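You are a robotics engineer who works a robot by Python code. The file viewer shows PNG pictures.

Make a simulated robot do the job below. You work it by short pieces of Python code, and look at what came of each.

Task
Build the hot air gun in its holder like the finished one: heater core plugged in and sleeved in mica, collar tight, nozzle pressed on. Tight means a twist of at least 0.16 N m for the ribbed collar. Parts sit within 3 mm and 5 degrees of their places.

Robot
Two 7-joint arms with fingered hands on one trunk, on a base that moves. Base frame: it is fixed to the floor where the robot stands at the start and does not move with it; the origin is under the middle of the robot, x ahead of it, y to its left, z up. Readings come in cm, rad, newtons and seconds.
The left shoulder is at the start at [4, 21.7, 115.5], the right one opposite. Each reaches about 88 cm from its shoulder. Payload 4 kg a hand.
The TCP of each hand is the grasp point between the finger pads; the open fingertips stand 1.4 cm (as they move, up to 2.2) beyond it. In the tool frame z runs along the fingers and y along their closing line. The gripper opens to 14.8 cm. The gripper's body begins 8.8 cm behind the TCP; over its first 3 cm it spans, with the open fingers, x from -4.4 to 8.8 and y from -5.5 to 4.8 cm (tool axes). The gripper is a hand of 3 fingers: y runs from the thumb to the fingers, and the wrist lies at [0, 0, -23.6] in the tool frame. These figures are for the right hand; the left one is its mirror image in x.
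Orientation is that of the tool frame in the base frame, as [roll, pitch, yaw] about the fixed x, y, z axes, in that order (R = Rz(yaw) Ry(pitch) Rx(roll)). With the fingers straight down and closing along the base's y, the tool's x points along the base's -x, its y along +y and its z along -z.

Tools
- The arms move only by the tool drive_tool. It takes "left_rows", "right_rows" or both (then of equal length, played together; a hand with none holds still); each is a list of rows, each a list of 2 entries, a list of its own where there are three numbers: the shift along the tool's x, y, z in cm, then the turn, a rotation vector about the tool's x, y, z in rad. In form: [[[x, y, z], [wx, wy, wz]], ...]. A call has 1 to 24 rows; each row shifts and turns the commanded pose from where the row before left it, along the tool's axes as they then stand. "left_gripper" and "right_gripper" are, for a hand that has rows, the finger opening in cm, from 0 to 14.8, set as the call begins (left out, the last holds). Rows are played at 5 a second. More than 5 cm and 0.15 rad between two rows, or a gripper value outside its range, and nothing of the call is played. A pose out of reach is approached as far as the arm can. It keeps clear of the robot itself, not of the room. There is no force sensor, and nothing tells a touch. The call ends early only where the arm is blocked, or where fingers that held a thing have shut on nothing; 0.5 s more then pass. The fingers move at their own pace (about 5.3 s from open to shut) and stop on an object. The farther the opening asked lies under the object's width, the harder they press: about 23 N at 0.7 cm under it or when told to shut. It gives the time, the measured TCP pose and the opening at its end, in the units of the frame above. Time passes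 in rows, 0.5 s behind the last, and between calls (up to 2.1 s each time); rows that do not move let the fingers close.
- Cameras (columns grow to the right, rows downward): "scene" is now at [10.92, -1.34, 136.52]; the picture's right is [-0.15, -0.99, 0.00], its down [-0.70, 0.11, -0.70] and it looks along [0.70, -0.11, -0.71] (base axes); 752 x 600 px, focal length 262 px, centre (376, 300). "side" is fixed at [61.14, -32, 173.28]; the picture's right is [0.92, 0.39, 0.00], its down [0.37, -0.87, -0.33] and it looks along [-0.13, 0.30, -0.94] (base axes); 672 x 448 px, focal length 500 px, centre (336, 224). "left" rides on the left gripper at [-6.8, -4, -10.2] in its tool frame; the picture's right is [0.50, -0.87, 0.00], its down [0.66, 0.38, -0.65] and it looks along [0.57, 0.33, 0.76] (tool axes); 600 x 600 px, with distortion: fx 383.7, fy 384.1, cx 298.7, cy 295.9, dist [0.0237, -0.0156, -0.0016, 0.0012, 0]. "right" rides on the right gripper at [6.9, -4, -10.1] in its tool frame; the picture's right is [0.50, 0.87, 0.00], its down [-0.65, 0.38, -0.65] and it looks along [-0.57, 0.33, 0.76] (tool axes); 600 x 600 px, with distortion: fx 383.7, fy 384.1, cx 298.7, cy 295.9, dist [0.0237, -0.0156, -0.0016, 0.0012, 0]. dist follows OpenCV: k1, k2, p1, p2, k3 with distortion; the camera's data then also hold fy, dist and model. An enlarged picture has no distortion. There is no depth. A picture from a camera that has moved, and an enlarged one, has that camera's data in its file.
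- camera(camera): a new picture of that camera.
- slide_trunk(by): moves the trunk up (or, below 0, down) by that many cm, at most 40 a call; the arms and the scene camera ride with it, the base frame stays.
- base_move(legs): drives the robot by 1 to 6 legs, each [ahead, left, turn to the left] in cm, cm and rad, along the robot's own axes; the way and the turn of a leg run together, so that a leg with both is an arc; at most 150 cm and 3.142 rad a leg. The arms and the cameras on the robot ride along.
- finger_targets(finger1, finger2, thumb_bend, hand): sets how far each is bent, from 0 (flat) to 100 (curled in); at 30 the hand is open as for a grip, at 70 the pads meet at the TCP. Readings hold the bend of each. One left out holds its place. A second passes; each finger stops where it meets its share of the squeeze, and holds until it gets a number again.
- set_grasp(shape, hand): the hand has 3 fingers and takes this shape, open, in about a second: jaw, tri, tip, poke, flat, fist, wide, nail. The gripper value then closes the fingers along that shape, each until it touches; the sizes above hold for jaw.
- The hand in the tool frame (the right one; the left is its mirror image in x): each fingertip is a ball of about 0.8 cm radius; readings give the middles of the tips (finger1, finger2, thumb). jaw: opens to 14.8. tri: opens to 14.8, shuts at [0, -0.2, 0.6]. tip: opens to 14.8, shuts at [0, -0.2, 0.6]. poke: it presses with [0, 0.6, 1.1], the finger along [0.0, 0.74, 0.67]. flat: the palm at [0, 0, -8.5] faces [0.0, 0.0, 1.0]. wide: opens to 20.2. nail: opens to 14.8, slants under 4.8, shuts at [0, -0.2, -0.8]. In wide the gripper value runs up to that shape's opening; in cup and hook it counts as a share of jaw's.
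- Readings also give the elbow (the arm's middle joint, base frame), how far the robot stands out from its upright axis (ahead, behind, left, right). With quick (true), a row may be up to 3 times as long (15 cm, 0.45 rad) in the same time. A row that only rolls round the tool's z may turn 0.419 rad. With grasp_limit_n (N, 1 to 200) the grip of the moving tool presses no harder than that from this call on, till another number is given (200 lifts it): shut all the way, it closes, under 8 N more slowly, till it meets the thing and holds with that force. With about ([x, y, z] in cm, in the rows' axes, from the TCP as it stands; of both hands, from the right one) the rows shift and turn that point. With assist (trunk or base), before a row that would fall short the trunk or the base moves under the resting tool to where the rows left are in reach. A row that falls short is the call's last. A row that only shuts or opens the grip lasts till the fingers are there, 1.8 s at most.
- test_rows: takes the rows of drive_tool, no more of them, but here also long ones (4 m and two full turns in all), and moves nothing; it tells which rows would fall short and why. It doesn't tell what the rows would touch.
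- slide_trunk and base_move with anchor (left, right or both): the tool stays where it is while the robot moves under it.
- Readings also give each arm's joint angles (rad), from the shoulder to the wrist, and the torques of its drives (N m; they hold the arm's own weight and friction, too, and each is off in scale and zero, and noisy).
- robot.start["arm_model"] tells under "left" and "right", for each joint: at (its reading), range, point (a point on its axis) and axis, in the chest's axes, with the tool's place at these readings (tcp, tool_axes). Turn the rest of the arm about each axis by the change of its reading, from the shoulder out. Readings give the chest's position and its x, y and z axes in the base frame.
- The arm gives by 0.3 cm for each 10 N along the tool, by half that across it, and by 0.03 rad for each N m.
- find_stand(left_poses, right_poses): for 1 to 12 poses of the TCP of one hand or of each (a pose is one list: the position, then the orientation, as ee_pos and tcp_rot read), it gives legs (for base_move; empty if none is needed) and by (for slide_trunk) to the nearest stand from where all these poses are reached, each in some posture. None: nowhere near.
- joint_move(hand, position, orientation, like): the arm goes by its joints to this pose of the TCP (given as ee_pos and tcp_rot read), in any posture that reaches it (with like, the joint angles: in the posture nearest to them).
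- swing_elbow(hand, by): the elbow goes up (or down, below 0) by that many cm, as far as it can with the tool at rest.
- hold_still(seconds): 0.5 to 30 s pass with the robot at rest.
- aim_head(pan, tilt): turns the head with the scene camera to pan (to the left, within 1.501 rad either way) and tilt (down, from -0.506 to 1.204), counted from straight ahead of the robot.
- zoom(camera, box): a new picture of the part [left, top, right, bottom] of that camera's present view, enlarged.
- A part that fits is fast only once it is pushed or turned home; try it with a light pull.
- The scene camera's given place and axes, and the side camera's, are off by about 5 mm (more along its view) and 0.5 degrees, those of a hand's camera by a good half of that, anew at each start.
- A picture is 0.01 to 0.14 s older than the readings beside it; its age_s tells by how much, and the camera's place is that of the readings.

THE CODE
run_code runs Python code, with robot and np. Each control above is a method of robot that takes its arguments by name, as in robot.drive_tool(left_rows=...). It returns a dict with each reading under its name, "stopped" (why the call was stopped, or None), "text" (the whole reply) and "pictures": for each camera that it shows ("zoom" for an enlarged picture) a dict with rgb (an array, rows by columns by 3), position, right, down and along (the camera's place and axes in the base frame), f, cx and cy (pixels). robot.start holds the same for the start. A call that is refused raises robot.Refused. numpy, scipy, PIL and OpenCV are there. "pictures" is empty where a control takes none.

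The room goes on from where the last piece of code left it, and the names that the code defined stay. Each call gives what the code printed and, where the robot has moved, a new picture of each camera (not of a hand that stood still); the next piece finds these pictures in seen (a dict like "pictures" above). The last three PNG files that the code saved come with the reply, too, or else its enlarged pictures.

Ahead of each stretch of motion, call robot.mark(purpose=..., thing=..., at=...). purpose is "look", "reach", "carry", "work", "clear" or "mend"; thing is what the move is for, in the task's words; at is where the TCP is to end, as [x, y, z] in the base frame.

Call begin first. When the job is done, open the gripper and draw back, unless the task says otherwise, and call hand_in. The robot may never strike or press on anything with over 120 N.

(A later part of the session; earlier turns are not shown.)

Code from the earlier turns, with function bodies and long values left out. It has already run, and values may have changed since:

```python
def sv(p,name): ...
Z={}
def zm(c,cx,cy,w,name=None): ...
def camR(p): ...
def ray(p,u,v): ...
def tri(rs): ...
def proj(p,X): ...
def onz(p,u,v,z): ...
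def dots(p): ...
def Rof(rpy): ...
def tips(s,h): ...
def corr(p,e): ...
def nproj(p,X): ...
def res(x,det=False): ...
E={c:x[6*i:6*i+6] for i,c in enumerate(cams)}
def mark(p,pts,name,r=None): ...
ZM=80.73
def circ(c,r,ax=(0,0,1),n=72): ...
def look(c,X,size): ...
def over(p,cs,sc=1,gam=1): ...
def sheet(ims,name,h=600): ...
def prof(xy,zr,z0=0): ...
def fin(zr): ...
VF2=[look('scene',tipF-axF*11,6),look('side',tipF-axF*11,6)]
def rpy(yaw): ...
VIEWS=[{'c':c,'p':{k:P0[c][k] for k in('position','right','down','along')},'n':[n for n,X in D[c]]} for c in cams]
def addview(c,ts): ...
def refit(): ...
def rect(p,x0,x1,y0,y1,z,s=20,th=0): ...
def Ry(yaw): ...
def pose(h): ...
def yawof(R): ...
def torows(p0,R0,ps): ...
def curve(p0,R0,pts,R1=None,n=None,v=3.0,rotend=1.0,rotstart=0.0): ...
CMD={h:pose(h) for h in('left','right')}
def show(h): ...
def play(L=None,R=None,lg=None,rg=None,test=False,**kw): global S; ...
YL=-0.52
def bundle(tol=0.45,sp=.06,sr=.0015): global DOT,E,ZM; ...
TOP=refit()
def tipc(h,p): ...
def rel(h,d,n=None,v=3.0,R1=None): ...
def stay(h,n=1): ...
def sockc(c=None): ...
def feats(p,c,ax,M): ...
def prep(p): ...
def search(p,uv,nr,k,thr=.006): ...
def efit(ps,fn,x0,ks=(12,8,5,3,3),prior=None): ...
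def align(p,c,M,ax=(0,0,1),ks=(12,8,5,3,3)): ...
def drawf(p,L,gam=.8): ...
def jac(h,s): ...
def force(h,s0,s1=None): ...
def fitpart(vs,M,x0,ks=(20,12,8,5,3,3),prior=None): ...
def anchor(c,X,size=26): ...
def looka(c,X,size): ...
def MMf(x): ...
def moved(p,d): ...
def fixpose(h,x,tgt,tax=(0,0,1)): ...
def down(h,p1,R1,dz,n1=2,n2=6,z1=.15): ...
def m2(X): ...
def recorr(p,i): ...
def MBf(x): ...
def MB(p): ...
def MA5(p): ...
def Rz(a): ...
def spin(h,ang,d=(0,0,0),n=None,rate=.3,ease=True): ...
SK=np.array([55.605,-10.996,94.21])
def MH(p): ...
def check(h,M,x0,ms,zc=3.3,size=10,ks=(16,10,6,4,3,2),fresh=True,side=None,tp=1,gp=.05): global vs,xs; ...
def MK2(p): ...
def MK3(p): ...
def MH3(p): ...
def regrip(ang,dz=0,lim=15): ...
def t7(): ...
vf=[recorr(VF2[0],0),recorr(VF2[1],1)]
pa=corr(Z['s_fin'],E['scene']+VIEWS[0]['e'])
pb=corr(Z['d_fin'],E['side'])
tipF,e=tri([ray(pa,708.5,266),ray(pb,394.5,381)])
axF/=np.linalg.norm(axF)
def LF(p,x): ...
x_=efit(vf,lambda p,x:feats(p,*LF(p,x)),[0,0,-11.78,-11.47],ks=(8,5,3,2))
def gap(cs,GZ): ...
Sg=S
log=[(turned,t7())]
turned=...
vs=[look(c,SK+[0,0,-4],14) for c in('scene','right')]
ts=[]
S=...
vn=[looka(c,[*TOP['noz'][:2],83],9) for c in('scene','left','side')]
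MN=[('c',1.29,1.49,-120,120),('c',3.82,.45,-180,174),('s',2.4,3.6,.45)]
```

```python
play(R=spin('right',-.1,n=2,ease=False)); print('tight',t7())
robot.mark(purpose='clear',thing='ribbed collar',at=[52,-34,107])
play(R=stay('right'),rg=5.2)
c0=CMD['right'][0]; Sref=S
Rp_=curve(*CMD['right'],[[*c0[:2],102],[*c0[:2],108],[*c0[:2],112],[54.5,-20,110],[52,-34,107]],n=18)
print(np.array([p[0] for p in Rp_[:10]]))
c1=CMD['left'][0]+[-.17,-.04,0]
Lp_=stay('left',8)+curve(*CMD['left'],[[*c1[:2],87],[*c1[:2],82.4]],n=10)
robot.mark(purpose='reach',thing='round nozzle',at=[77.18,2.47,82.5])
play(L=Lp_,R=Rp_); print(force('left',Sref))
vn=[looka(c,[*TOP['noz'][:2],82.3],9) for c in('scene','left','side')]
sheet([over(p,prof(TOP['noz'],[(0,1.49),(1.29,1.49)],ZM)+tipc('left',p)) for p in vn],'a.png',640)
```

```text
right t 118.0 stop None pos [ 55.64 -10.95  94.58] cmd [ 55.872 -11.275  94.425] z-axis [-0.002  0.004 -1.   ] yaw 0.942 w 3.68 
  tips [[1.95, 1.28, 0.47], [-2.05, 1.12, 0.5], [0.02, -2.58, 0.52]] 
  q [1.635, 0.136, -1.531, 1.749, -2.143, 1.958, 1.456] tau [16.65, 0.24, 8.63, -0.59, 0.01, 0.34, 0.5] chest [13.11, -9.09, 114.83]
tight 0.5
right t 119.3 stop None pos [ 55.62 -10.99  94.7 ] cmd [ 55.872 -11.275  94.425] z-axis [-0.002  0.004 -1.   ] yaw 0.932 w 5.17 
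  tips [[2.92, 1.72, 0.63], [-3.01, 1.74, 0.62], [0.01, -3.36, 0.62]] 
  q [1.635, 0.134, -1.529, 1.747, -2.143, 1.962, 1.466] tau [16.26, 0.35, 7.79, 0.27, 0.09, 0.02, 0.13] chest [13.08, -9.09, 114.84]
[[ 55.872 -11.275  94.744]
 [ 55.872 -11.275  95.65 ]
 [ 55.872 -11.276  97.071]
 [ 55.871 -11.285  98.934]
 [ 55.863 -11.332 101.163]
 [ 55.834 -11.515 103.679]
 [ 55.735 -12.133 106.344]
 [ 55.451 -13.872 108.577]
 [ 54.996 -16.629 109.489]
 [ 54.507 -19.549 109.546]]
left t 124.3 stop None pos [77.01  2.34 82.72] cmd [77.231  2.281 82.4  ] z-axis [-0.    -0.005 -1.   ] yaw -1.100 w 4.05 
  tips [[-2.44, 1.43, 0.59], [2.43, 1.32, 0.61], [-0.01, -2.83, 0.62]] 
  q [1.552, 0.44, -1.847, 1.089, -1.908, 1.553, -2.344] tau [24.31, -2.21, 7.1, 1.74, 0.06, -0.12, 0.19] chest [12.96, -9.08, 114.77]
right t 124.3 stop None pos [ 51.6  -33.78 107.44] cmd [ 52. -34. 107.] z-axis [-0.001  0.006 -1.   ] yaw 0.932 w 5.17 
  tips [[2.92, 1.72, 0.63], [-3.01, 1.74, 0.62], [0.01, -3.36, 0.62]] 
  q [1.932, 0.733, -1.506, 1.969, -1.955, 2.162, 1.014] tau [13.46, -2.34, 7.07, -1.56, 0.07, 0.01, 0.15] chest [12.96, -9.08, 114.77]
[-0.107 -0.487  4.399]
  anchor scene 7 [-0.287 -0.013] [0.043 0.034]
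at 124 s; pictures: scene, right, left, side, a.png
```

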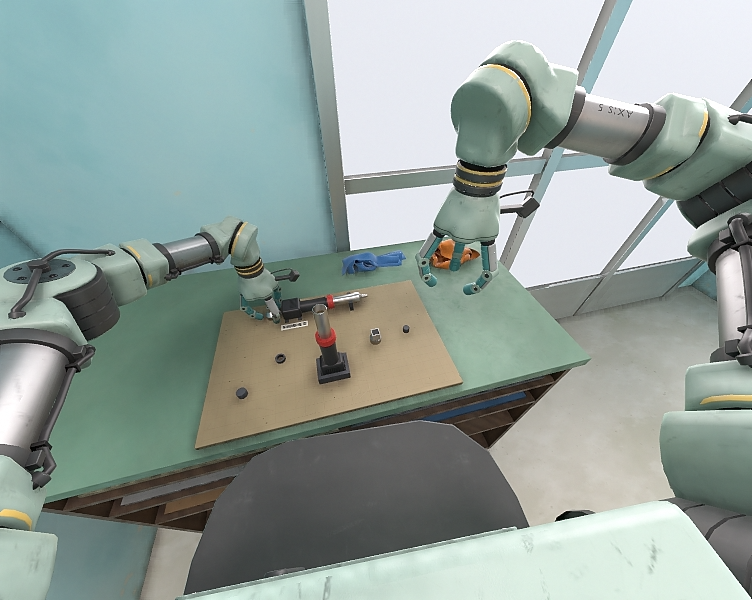

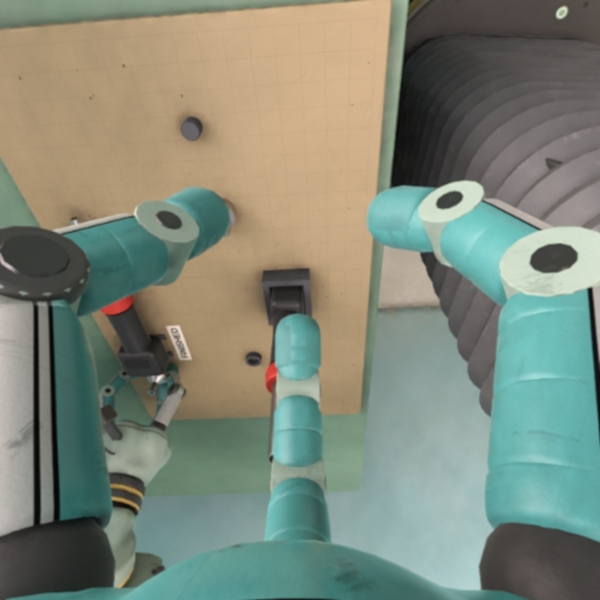

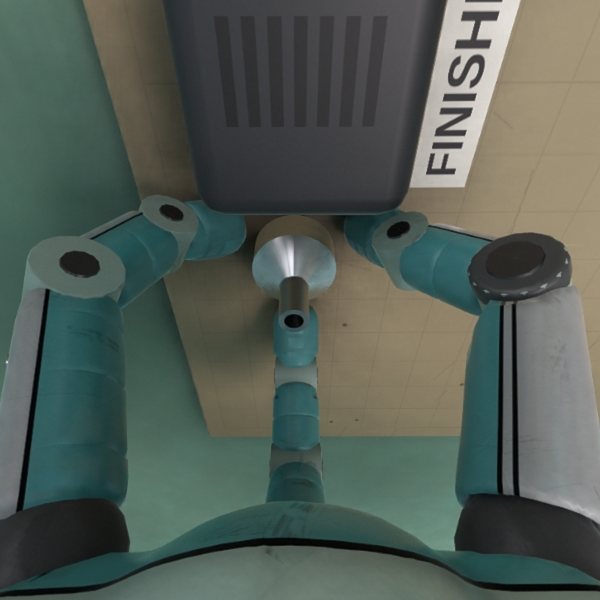

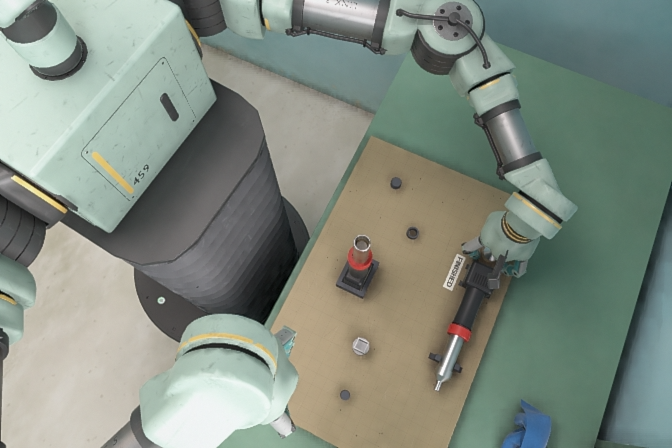

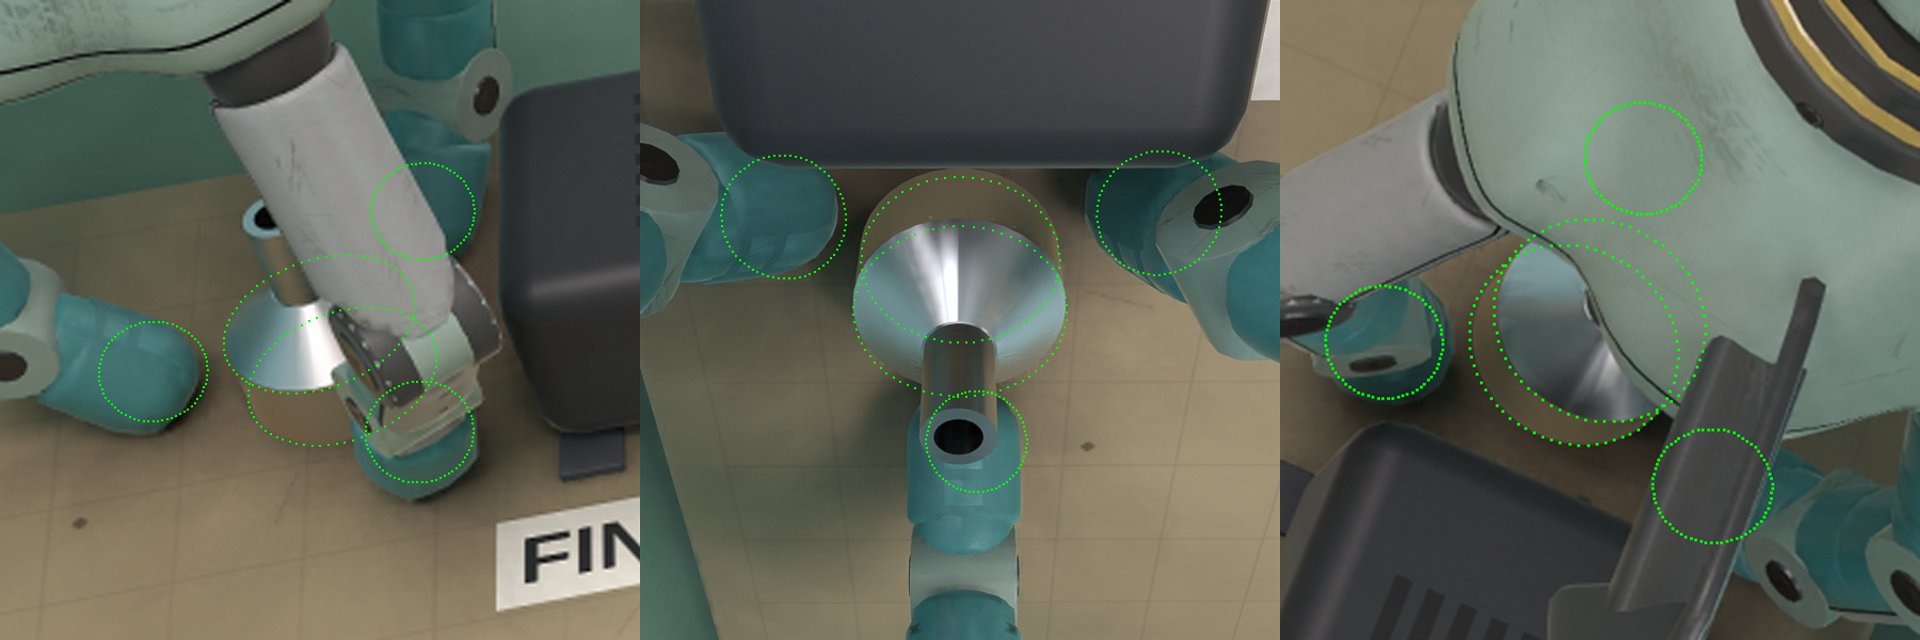

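```python
play(L=stay('left'),lg=0,grasp_limit_n=14); print(force('left',Sref))
vn=[looka(c,[*TOP['noz'][:2],82.3],8) for c in('scene','left','side')]
sheet([over(p,prof(TOP['noz'],[(0,1.49),(1.29,1.49),(3.82,.45)],ZM)) for p in vn],'a.png',640)
vs=[looka(c,SK+[0,0,3.6],11) for c in('scene','side')]
MB4=[('s',1.5,7.5,1.258),('c',8.06,1.121,-180,174)]
xb=fitpart(vs,MB4,[*SK,0,0],ks=(14,10,6,4,3,2)); xa=fitpart(vs,MK3,[*SK[:2],93.42,0,0],ks=(14,8,5,3,2),prior=[1,1,1,1e-4,1e-4])
sheet([drawf(p,[(xa[:3],[xa[3],xa[4],1],MK3),(xb[:3],[xb[3],xb[4],1],MB4)]) for p in vs],'b.png',800)
```

```text
left t 125.8 stop None pos [77.03  2.2  82.75] cmd [77.231  2.281 82.4  ] z-axis [ 0.001 -0.003 -1.   ] yaw -1.102 w 2.4 
  tips [[-1.65, 1.14, 0.46], [1.66, 0.96, 0.48], [0.05, -1.94, 0.59]] 
  q [1.552, 0.44, -1.848, 1.096, -1.909, 1.553, -2.339] tau [25.0, -0.93, 7.38, 1.57, -0.37, -0.54, 0.25] chest [12.94, -9.09, 114.77]
[-2.307 -0.858  4.261]
  anchor scene 7 [-0.371 -0.026] [0.042 0.04 ]
  anchor scene 7 [-0.258  0.114] [0.063 0.045]
  fit n 159 med 0.06
part [ 55.671 -10.947  94.311  -0.     -0.008] rel [0.066 0.049 0.101]
  fit n 93 med 0.44
part [ 55.648 -10.958  93.376  -0.      0.   ] rel [ 0.043  0.038 -0.834]
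at 126 s; pictures: scene, left, side, a.png, b.png
```

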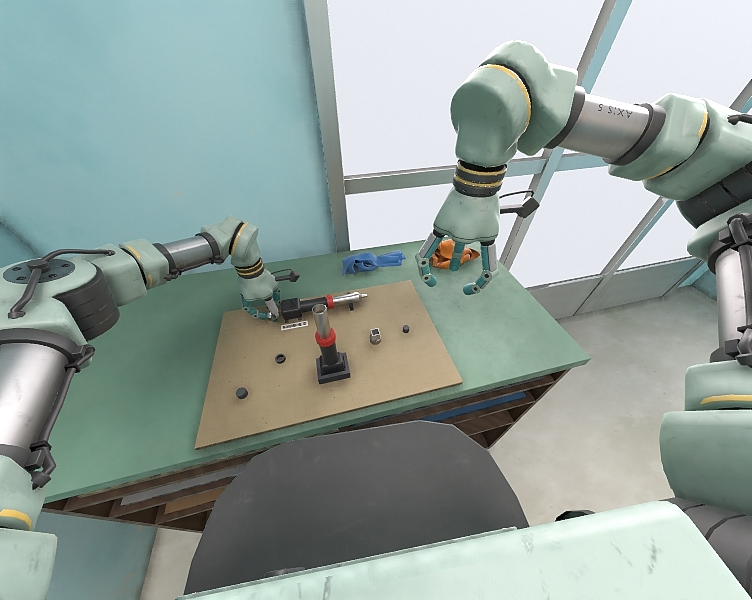

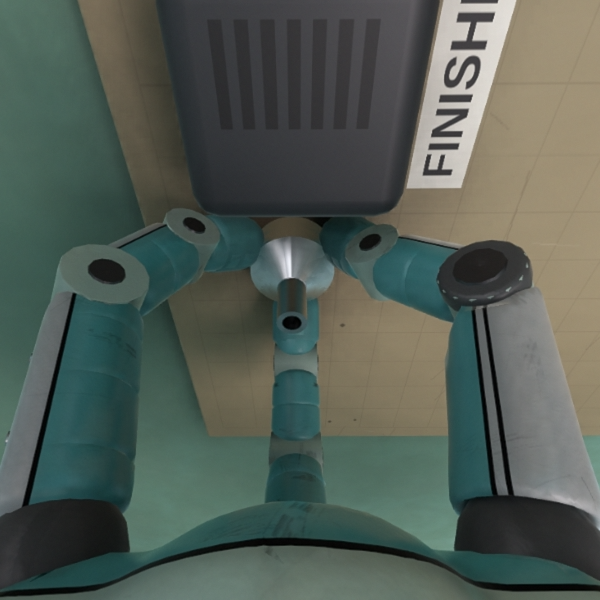

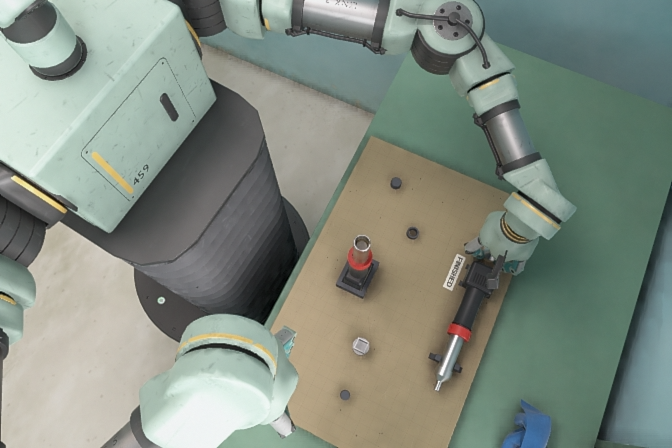

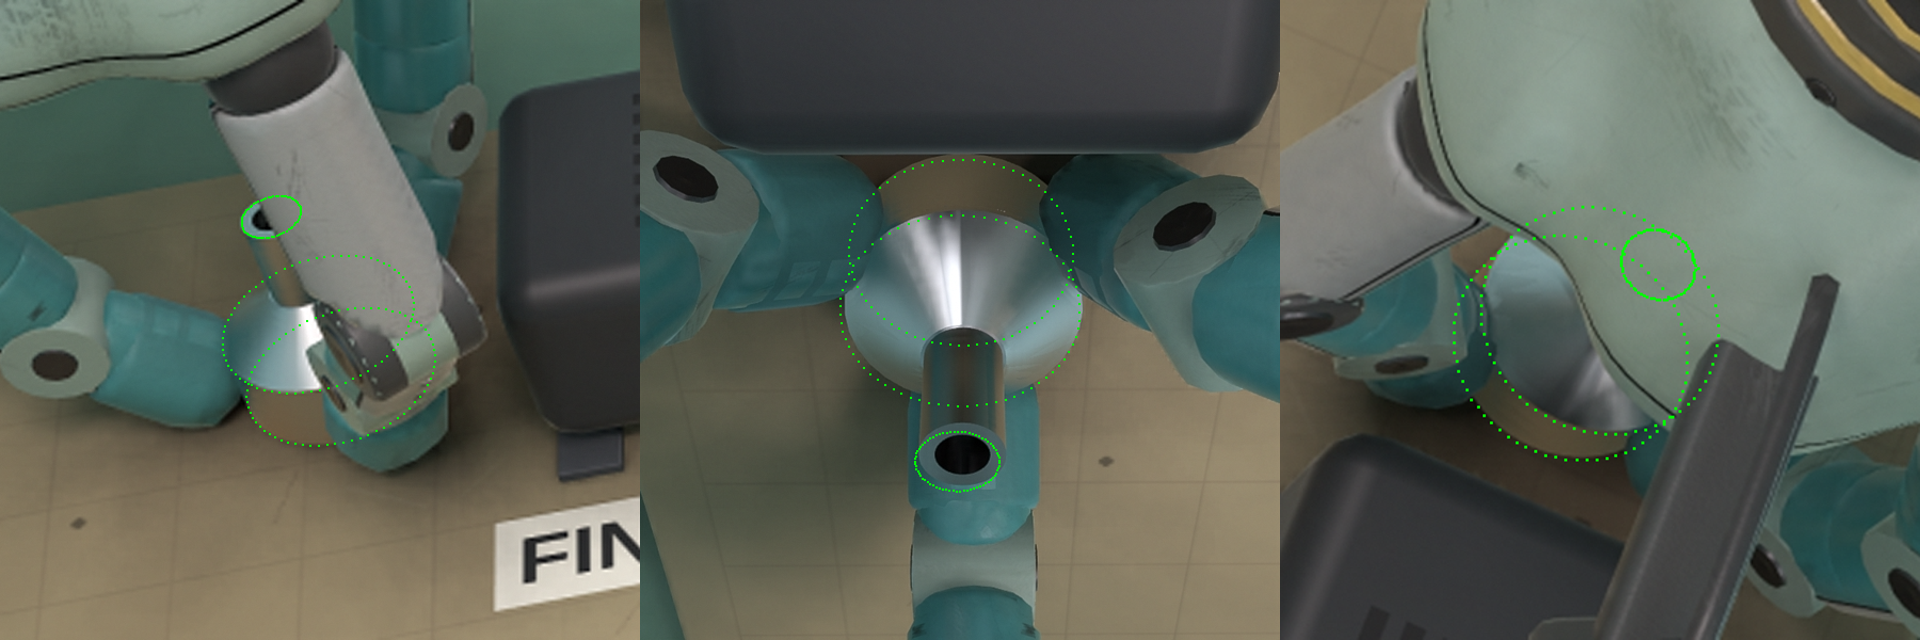

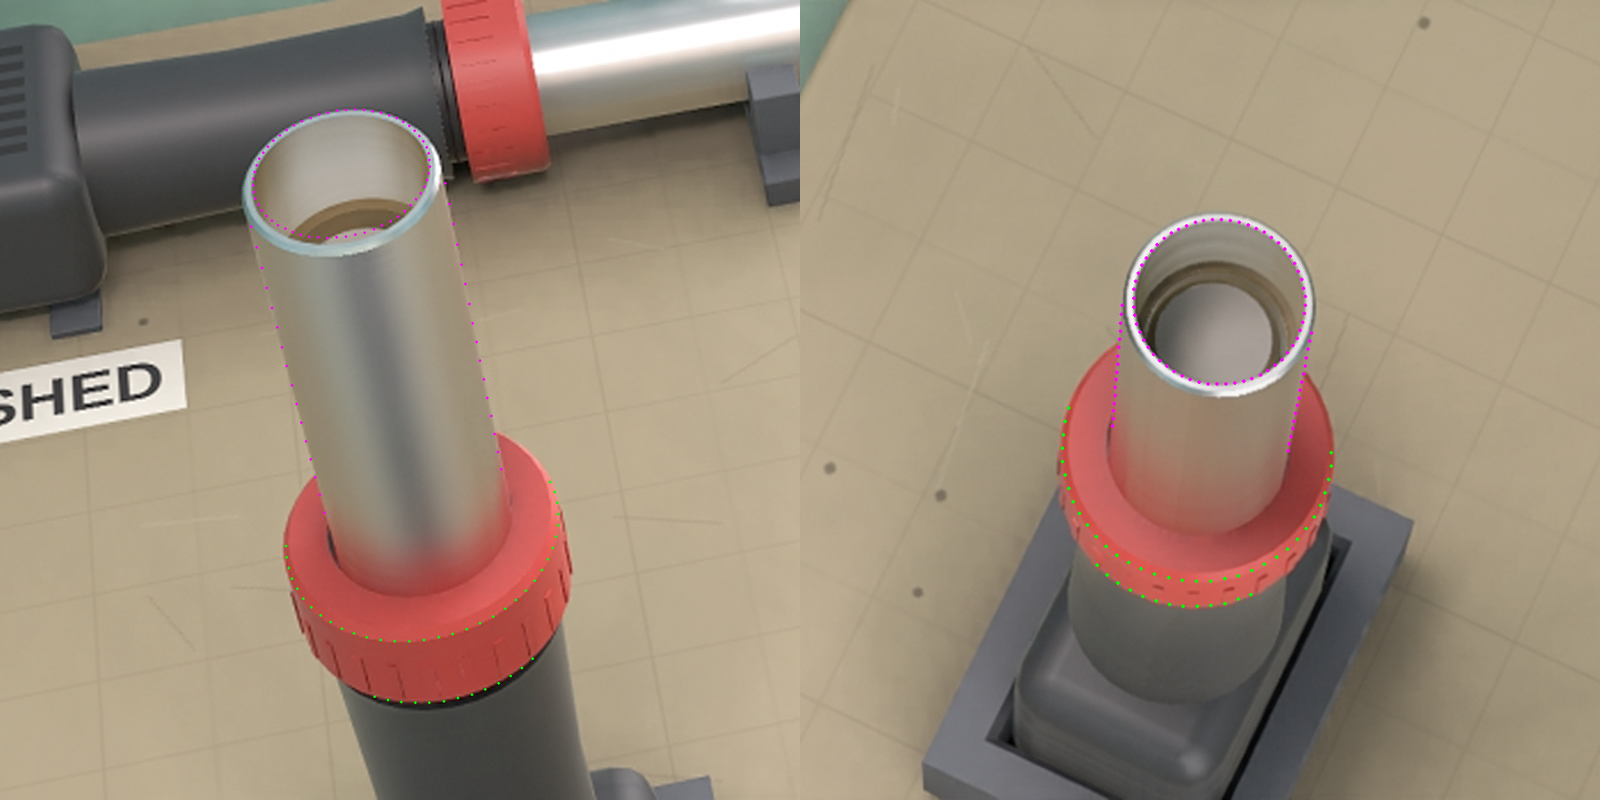

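```python
robot.mark(purpose='carry',thing='round nozzle',at=[55.65,-10.98,102.7])
SK=np.array([55.66,-10.975,94.21])
c0=CMD['left'][0]+[.08,.05,0]
Lp_=curve(*CMD['left'],[[*c0[:2],92],[*c0[:2],100],[c0[0]-2,c0[1]-1,109],[55.82,-11.2,110],[55.82,-11.2,104.4]],Ry(YL),n=21,rotstart=.2,rotend=.9)
print(np.array([p[0] for p in Lp_]))
play(L=Lp_)
MN=[('c',1.29,1.48,-110,110),('c',3.82,.45,-180,174),('s',2.4,3.6,.45),('c',0,1.48,-35,35)]
MG=[('s',1.5,6,1.258),('c',.68,1.93,-100,100)]
xn=check('left',MN,[*SK[:2],102.9,0,0],ms=MG,zc=6.5,size=13)
```

```text
[[ 77.234   2.283  82.69 ]
 [ 77.24    2.286  83.521]
 [ 77.247   2.291  84.837]
 [ 77.243   2.29   86.58 ]
 [ 77.202   2.267  88.693]
 [ 77.069   2.191  91.116]
 [ 76.753   2.003  93.773]
 [ 76.123   1.623  96.559]
 [ 75.046   0.963  99.303]
 [ 73.462  -0.017 101.787]
 [ 71.447  -1.275 103.832]
 [ 69.161  -2.711 105.37 ]
 [ 66.766  -4.223 106.426]
 [ 64.391  -5.728 107.057]
 [ 62.138  -7.161 107.319]
 [ 60.093  -8.464 107.255]
 [ 58.34   -9.585 106.897]
 [ 56.974 -10.46  106.27 ]
 [ 56.125 -11.004 105.44 ]
 [ 55.842 -11.186 104.688]
 [ 55.82  -11.2   104.4  ]]
left t 130.5 stop None pos [ 55.61 -11.11 104.43] cmd [ 55.82 -11.2  104.4 ] z-axis [ 0.    -0.005 -1.   ] yaw -0.523 w 2.3 
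  tips [[-1.82, 1.1, 0.6], [1.64, 1.04, 0.55], [0.05, -1.94, 0.59]] 
  q [1.922, 0.365, -1.59, 1.848, -1.854, 1.92, -1.086] tau [21.15, -1.38, 9.06, 0.95, 0.03, -0.28, 0.26] chest [12.96, -9.11, 114.78]
  anchor scene 4 [-0.239  0.17 ] [0.021 0.047]
  fit n 292 med 0.5
part [ 55.819 -11.05  102.943  -0.024  -0.026] rel [ 0.175 -0.08   8.733] 
 gun [-0.017  0.005 -0.     0.    -0.   ] cam [ 0.064 -0.555 -0.222 -0.046  0.     0.   ]
at 130 s; pictures: scene, left, side, a.png
```

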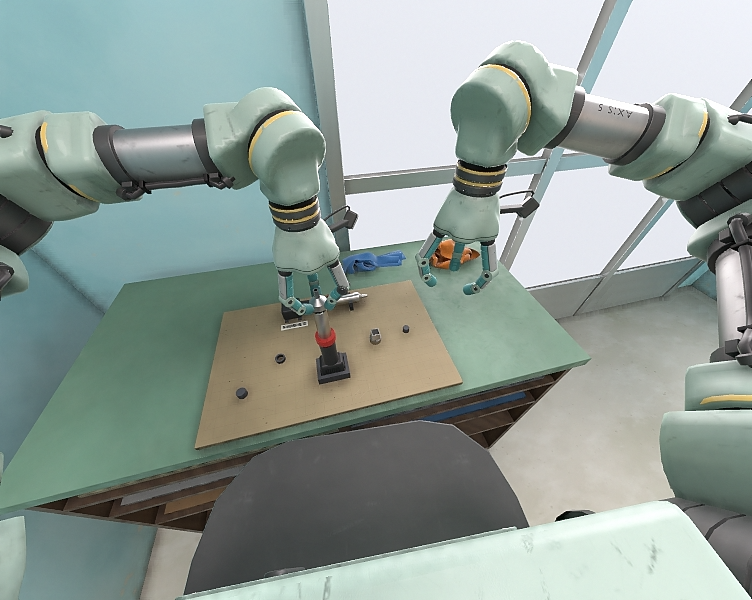

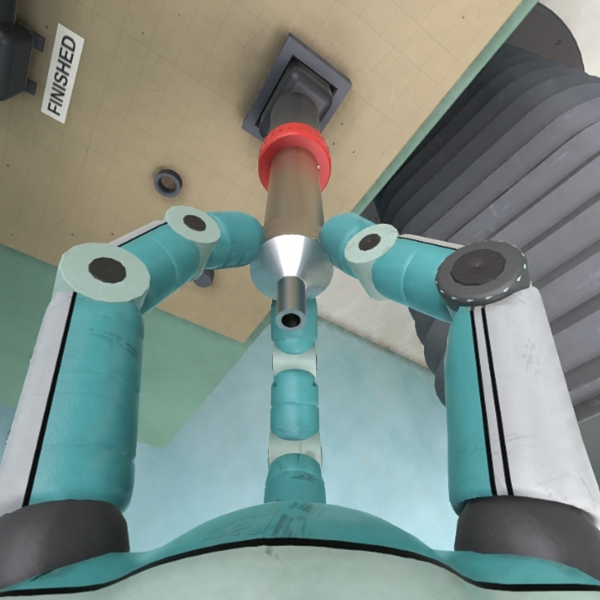

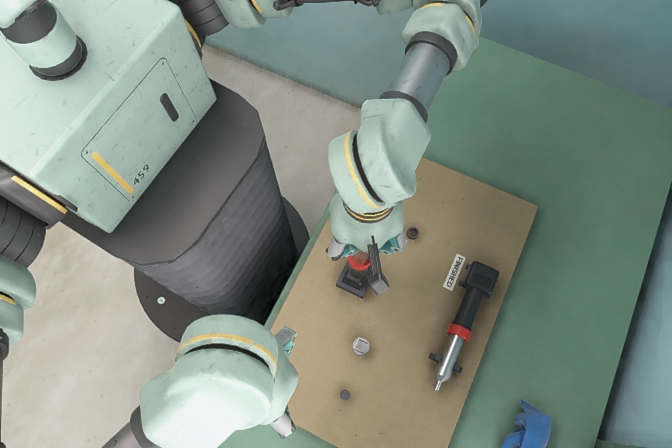

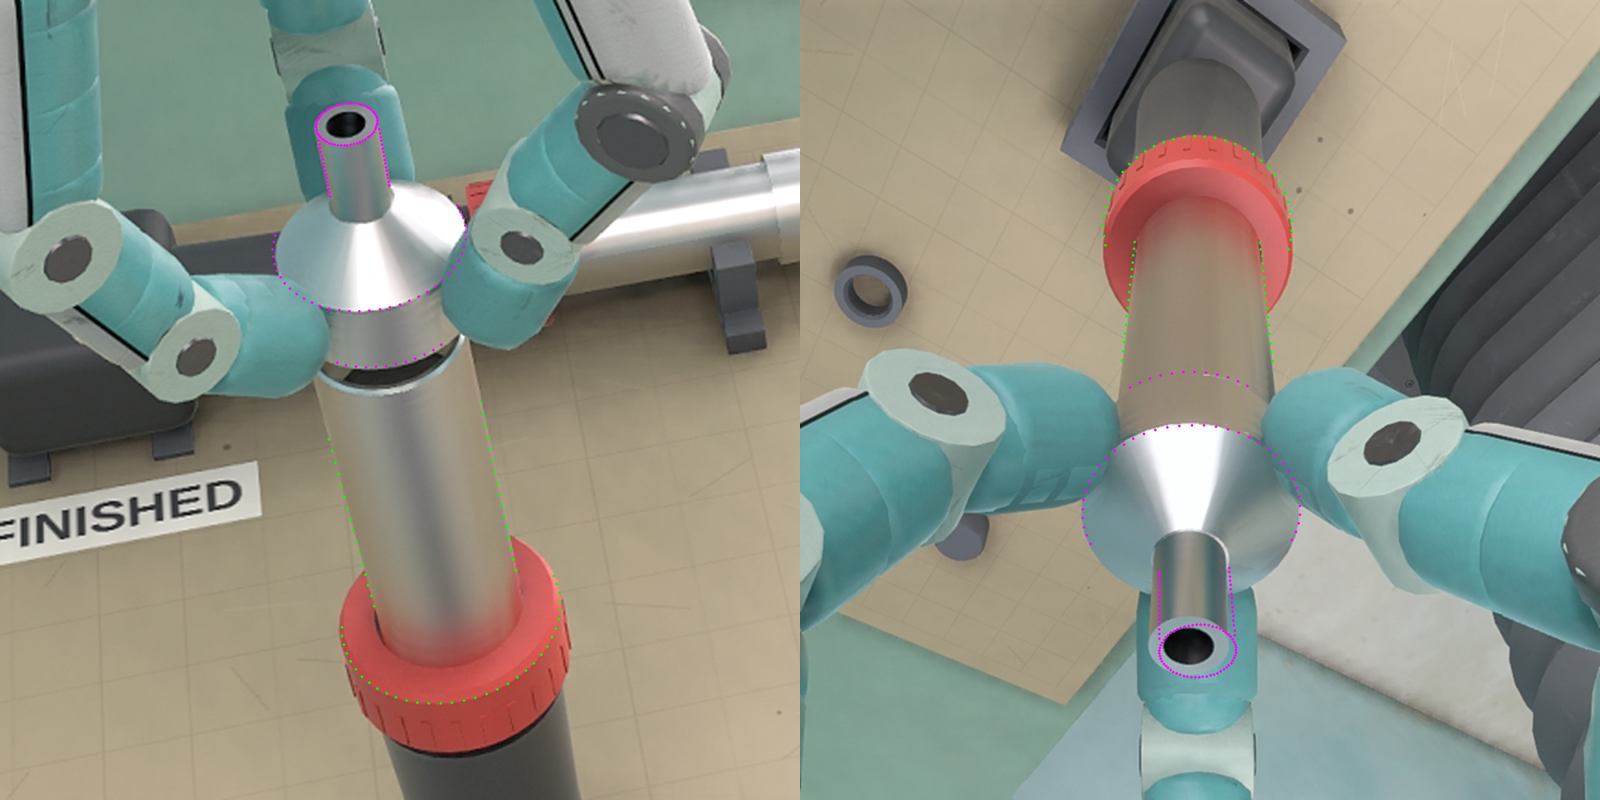

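```python
MN=[('c',1.29,1.48,-110,110),('c',3.82,.29,-180,174),('c',0,1.48,-35,35)]
def MG(p): return [('s',1.5,7.4 if p['cam']=='scene' else 6,1.258),('c',-.82,1.94,-55,55)]+([('c',.68,1.93,-100,100)] if p['cam']=='scene' else [('c',.68,1.93,85,125),('c',.68,1.93,-125,-85)])
xn=check('left',MN,[55.75,-11.06,102.95,0,-.02],ms=MG,zc=6.5,size=13,ks=(10,8,6,4,3,2))
```

```text
anchor scene 4 [-0.228  0.165] [0.025 0.048]
  fit n 355 med 0.43
part [ 55.819 -11.061 102.837   0.009  -0.017] rel [ 0.154 -0.093  8.627] 
 gun [ 0.005  0.006 -0.    -0.    -0.001] cam [ 0.05  -0.05  -0.034 -0.     0.     0.   ]
at 130 s; pictures: a.png
```

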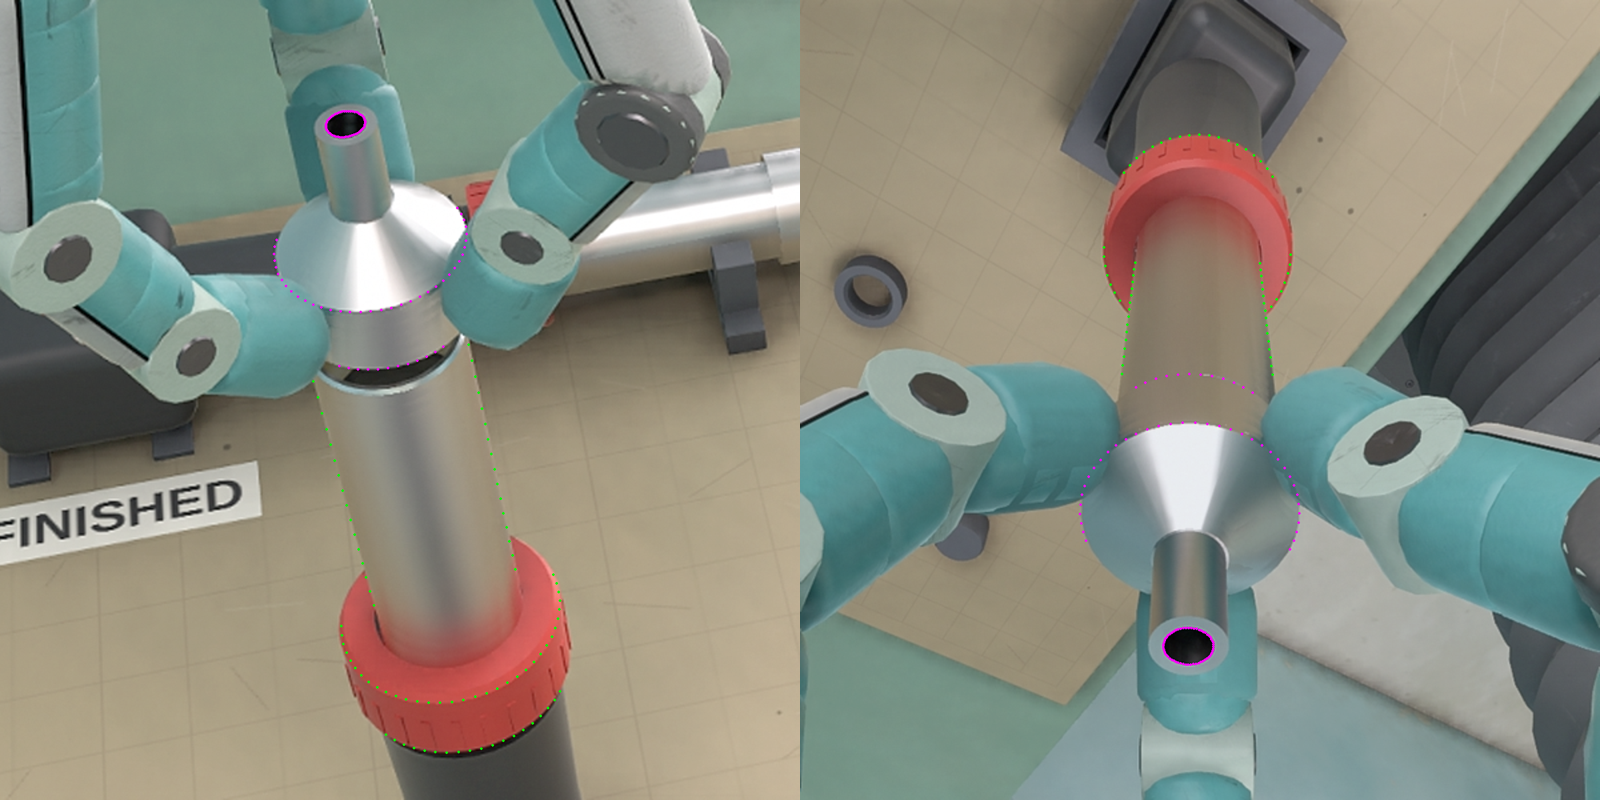

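```python
xh=xn.copy(); xh[3:]*=.75
p1,R1=fixpose('left',xh,SK+[.01,-.005,0]); print(p1-CMD['left'][0])
play(L=down('left',p1,R1,.42,2,2,.2)); Sref=S
xn=check('left',MN,[*SK[:2],102.42,0,0],ms=MG,zc=6.3,size=13,ks=(12,8,6,4,3,2))
```

```text
[-0.159  0.102 -0.001]
left t 131.5 stop None pos [ 55.35 -11.21 104.05] cmd [ 55.661 -11.098 103.979] z-axis [ 0.005 -0.017 -1.   ] yaw -0.523 w 2.3 
  tips [[-1.82, 1.1, 0.6], [1.64, 1.04, 0.55], [0.05, -1.94, 0.59]] 
  q [1.911, 0.377, -1.583, 1.873, -1.861, 1.908, -1.063] tau [21.16, -3.16, 9.23, 0.98, -0.02, -0.22, 0.27] chest [12.96, -9.12, 114.78]
  anchor scene 5 [-0.051  0.171] [0.026 0.023]
  fit n 353 med 0.18
part [ 55.596 -10.952 102.463   0.003  -0.006] rel [-0.073  0.014  8.253] 
 gun [ 0.009  0.009 -0.    -0.    -0.001] cam [-0.015 -0.018 -0.022 -0.     0.     0.   ]
at 131 s; pictures: scene, left, side, a.png
```

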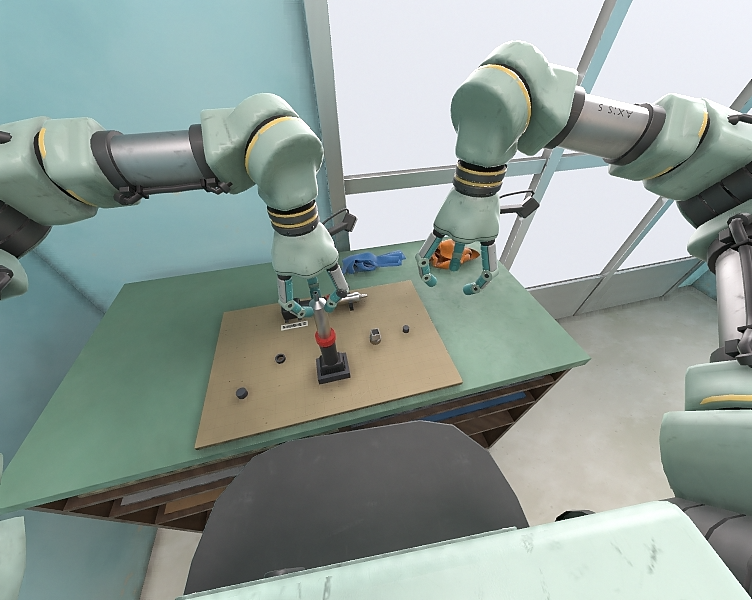

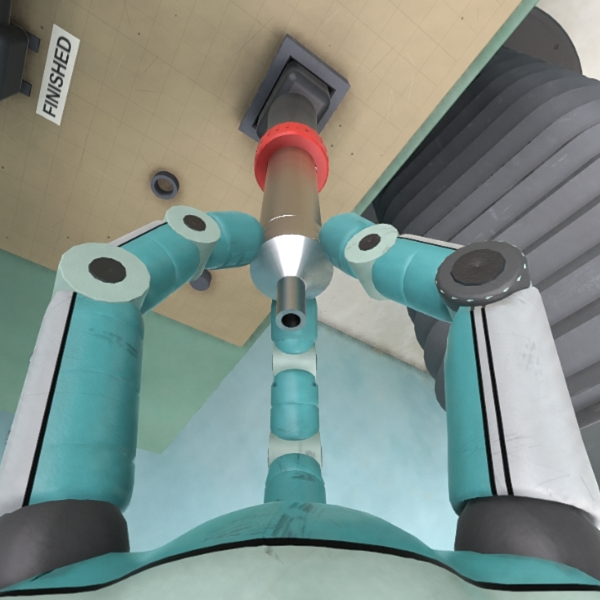

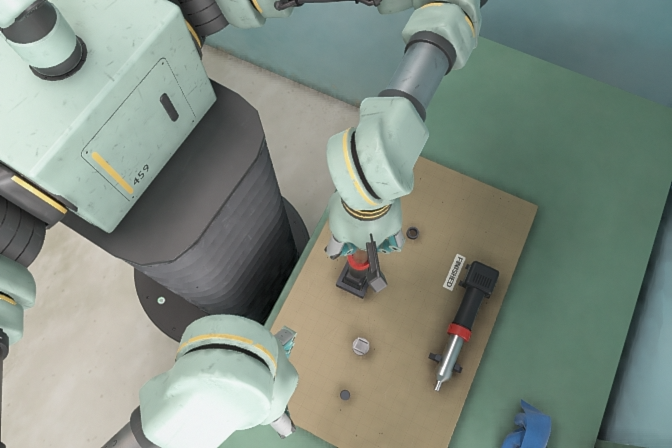

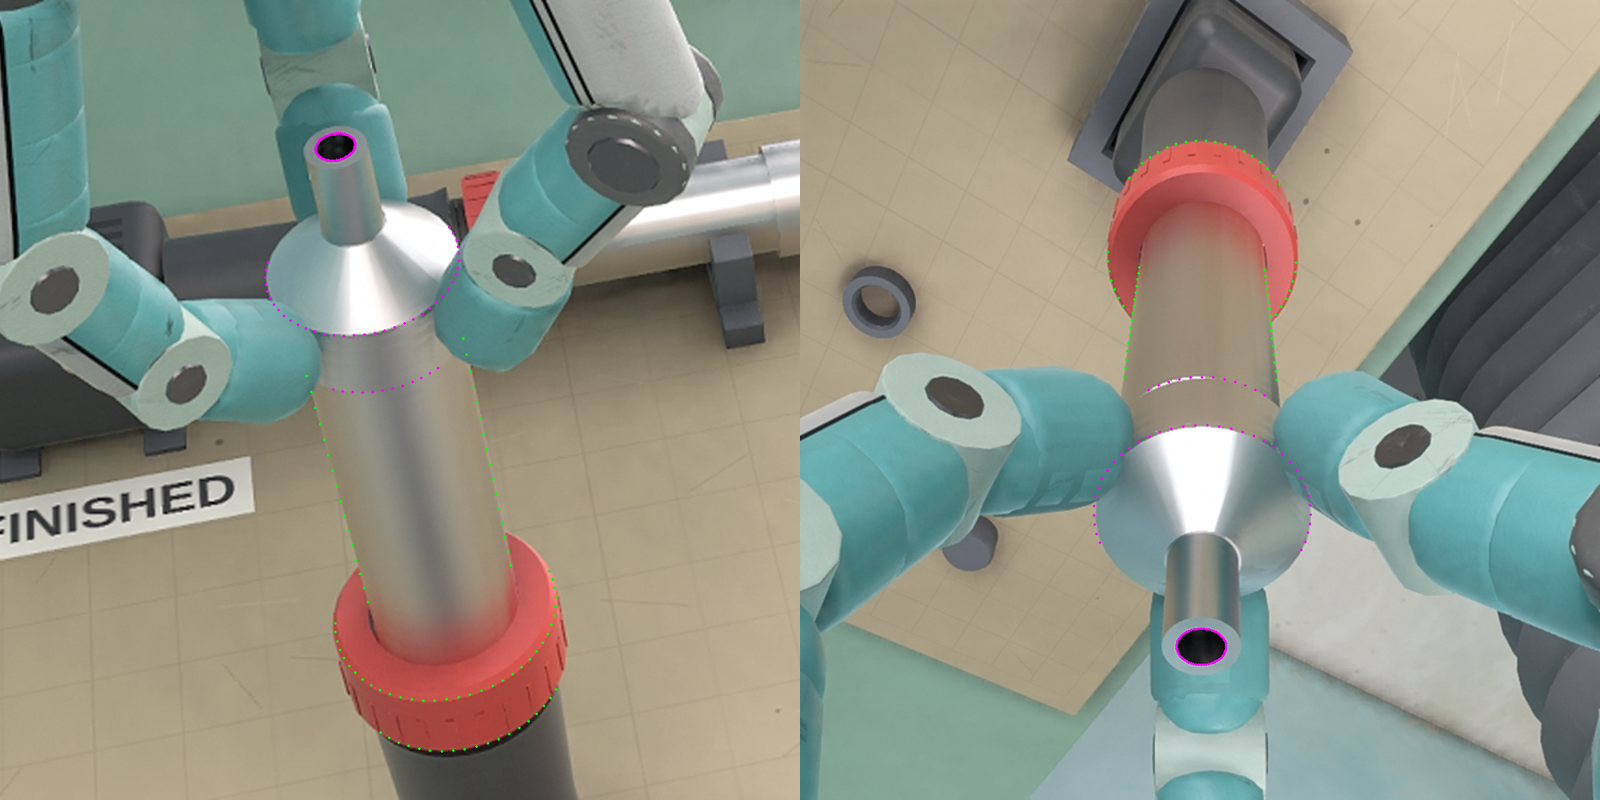

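```python
robot.mark(purpose='work',thing='round nozzle',at=[55.65,-10.98,102.7])
play(L=down('left',CMD['left'][0]+[.055,-.015,0],CMD['left'][1],.75,1,4,.08)); f=force('left',Sref); print(f)
if f[2]<5:
    play(L=rel('left',[0,0,-.7],n=4)); f=force('left',Sref); print(f)
def MG(p): return [('s',1.5,6.3 if p['cam']=='scene' else 5,1.258),('c',-.82,1.94,-55,55)]+([('c',.68,1.93,-100,100)] if p['cam']=='scene' else [('c',.68,1.93,85,125),('c',.68,1.93,-125,-85)])
MN=[('c',1.29,1.48,-110,110),('c',3.82,.29,-180,174)]
xn=check('left',MN,[*SK[:2],pose('left')[0][2]-1.6,0,0],ms=MG,zc=5.6,size=12,ks=(16,10,6,4,3,2))
```

```text
left t 132.7 stop None pos [ 55.41 -11.02 103.47] cmd [ 55.716 -11.113 103.229] z-axis [ 0.006 -0.015 -1.   ] yaw -0.524 w 2.31 
  tips [[-1.74, 0.99, 0.58], [1.64, 1.04, 0.55], [0.05, -1.94, 0.59]] 
  q [1.901, 0.377, -1.587, 1.881, -1.869, 1.897, -1.054] tau [19.26, -3.45, 7.99, 1.04, 0.12, -0.15, 0.18] chest [12.94, -9.11, 114.78]
[ 0.408 -0.034  4.122]
left t 133.7 stop None pos [ 55.45 -11.04 103.09] cmd [ 55.716 -11.113 102.529] z-axis [ 0.009 -0.018 -1.   ] yaw -0.525 w 2.33 
  tips [[-1.75, 0.94, 0.45], [1.64, 0.88, 0.51], [0.05, -1.94, 0.59]] 
  q [1.89, 0.377, -1.592, 1.883, -1.878, 1.888, -1.047] tau [16.86, -4.63, 6.09, 1.47, 0.09, -0.39, 0.19] chest [12.92, -9.11, 114.79]
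[ 0.283  1.477 11.224]
  anchor scene 6 [-0.119  0.337] [0.023 0.04 ]
  fit n 335 med 0.4
part [ 55.648 -11.001 101.576  -0.029  -0.031] rel [ 0.003 -0.023  7.366] 
 gun [-0.015 -0.003 -0.    -0.    -0.005] cam [-0.103 -0.097 -0.128 -0.001 -0.    -0.   ]
at 134 s; pictures: scene, left, side, a.png
```

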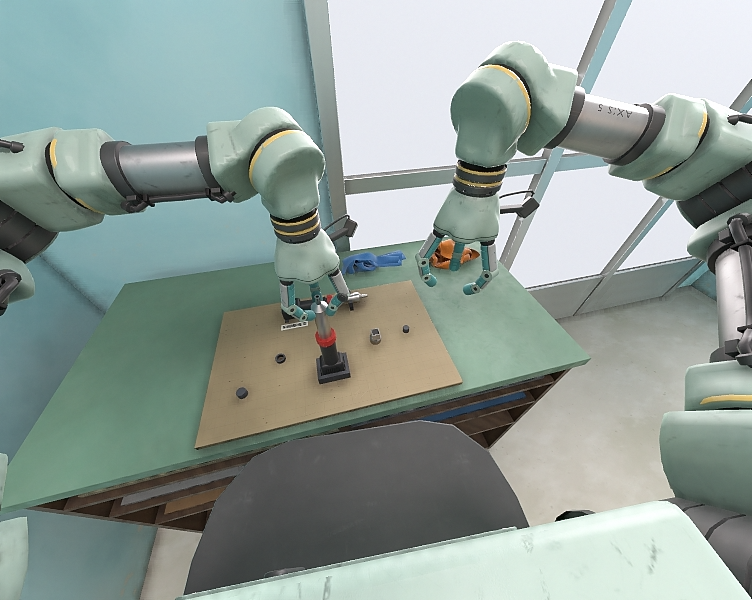

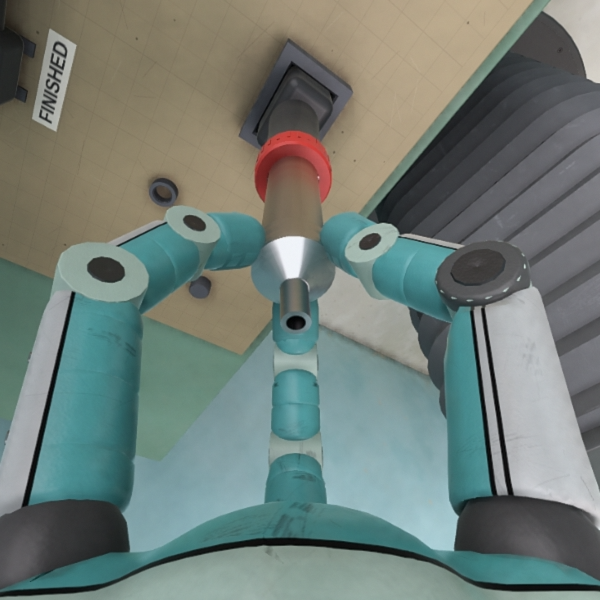

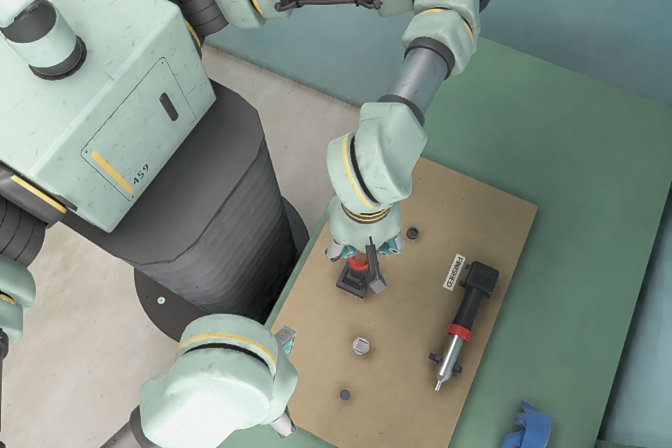

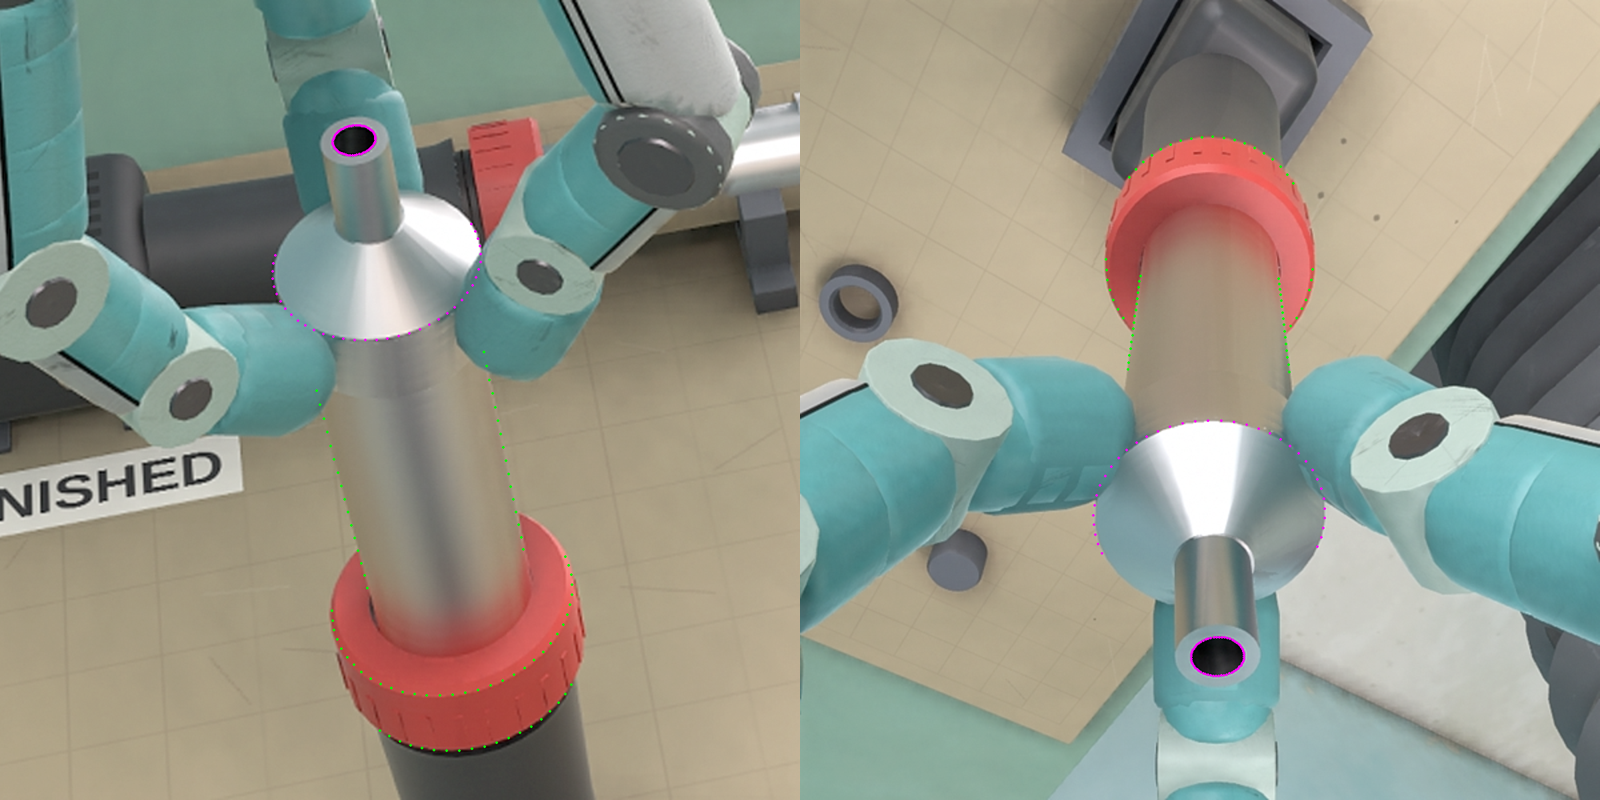

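```python
xh=xn.copy(); xh[3:]*=.5
p1,R1=fixpose('left',xh,xn[:3]+[.02,.03,0]); print(p1-CMD['left'][0])
play(L=curve(*CMD['left'],[p1-[0,0,.55]],R1,n=5)); print(force('left',Sref))
xn=check('left',MN,[*SK[:2],pose('left')[0][2]-1.52,-.01,-.01],ms=MG,zc=5.6,size=12,ks=(16,10,6,4,3,2))
```

```text
[0.042 0.054 0.003]
left t 135.1 stop None pos [ 55.56 -11.07 102.53] cmd [ 55.758 -11.059 101.982] z-axis [-0.006 -0.028 -1.   ] yaw -0.524 w 2.48 
  tips [[-1.75, 0.94, 0.45], [1.64, 0.88, 0.51], [0.05, -1.94, 0.59]] 
  q [1.873, 0.387, -1.588, 1.883, -1.874, 1.874, -1.051] tau [16.25, -2.81, 5.89, 2.19, -0.08, -0.39, 0.3] chest [12.9, -9.12, 114.79]
[-0.254  1.007 12.327]
  anchor scene 6 [-0.073  0.21 ] [0.04  0.046]
  fit n 328 med 0.43
part [ 55.68  -10.996 101.08   -0.006  -0.008] rel [ 0.013 -0.013  6.87 ] 
 gun [ 0.006 -0.008 -0.    -0.    -0.   ] cam [-0.008 -0.08  -0.087  0.     0.     0.   ]
at 135 s; pictures: scene, left, side, a.png
```

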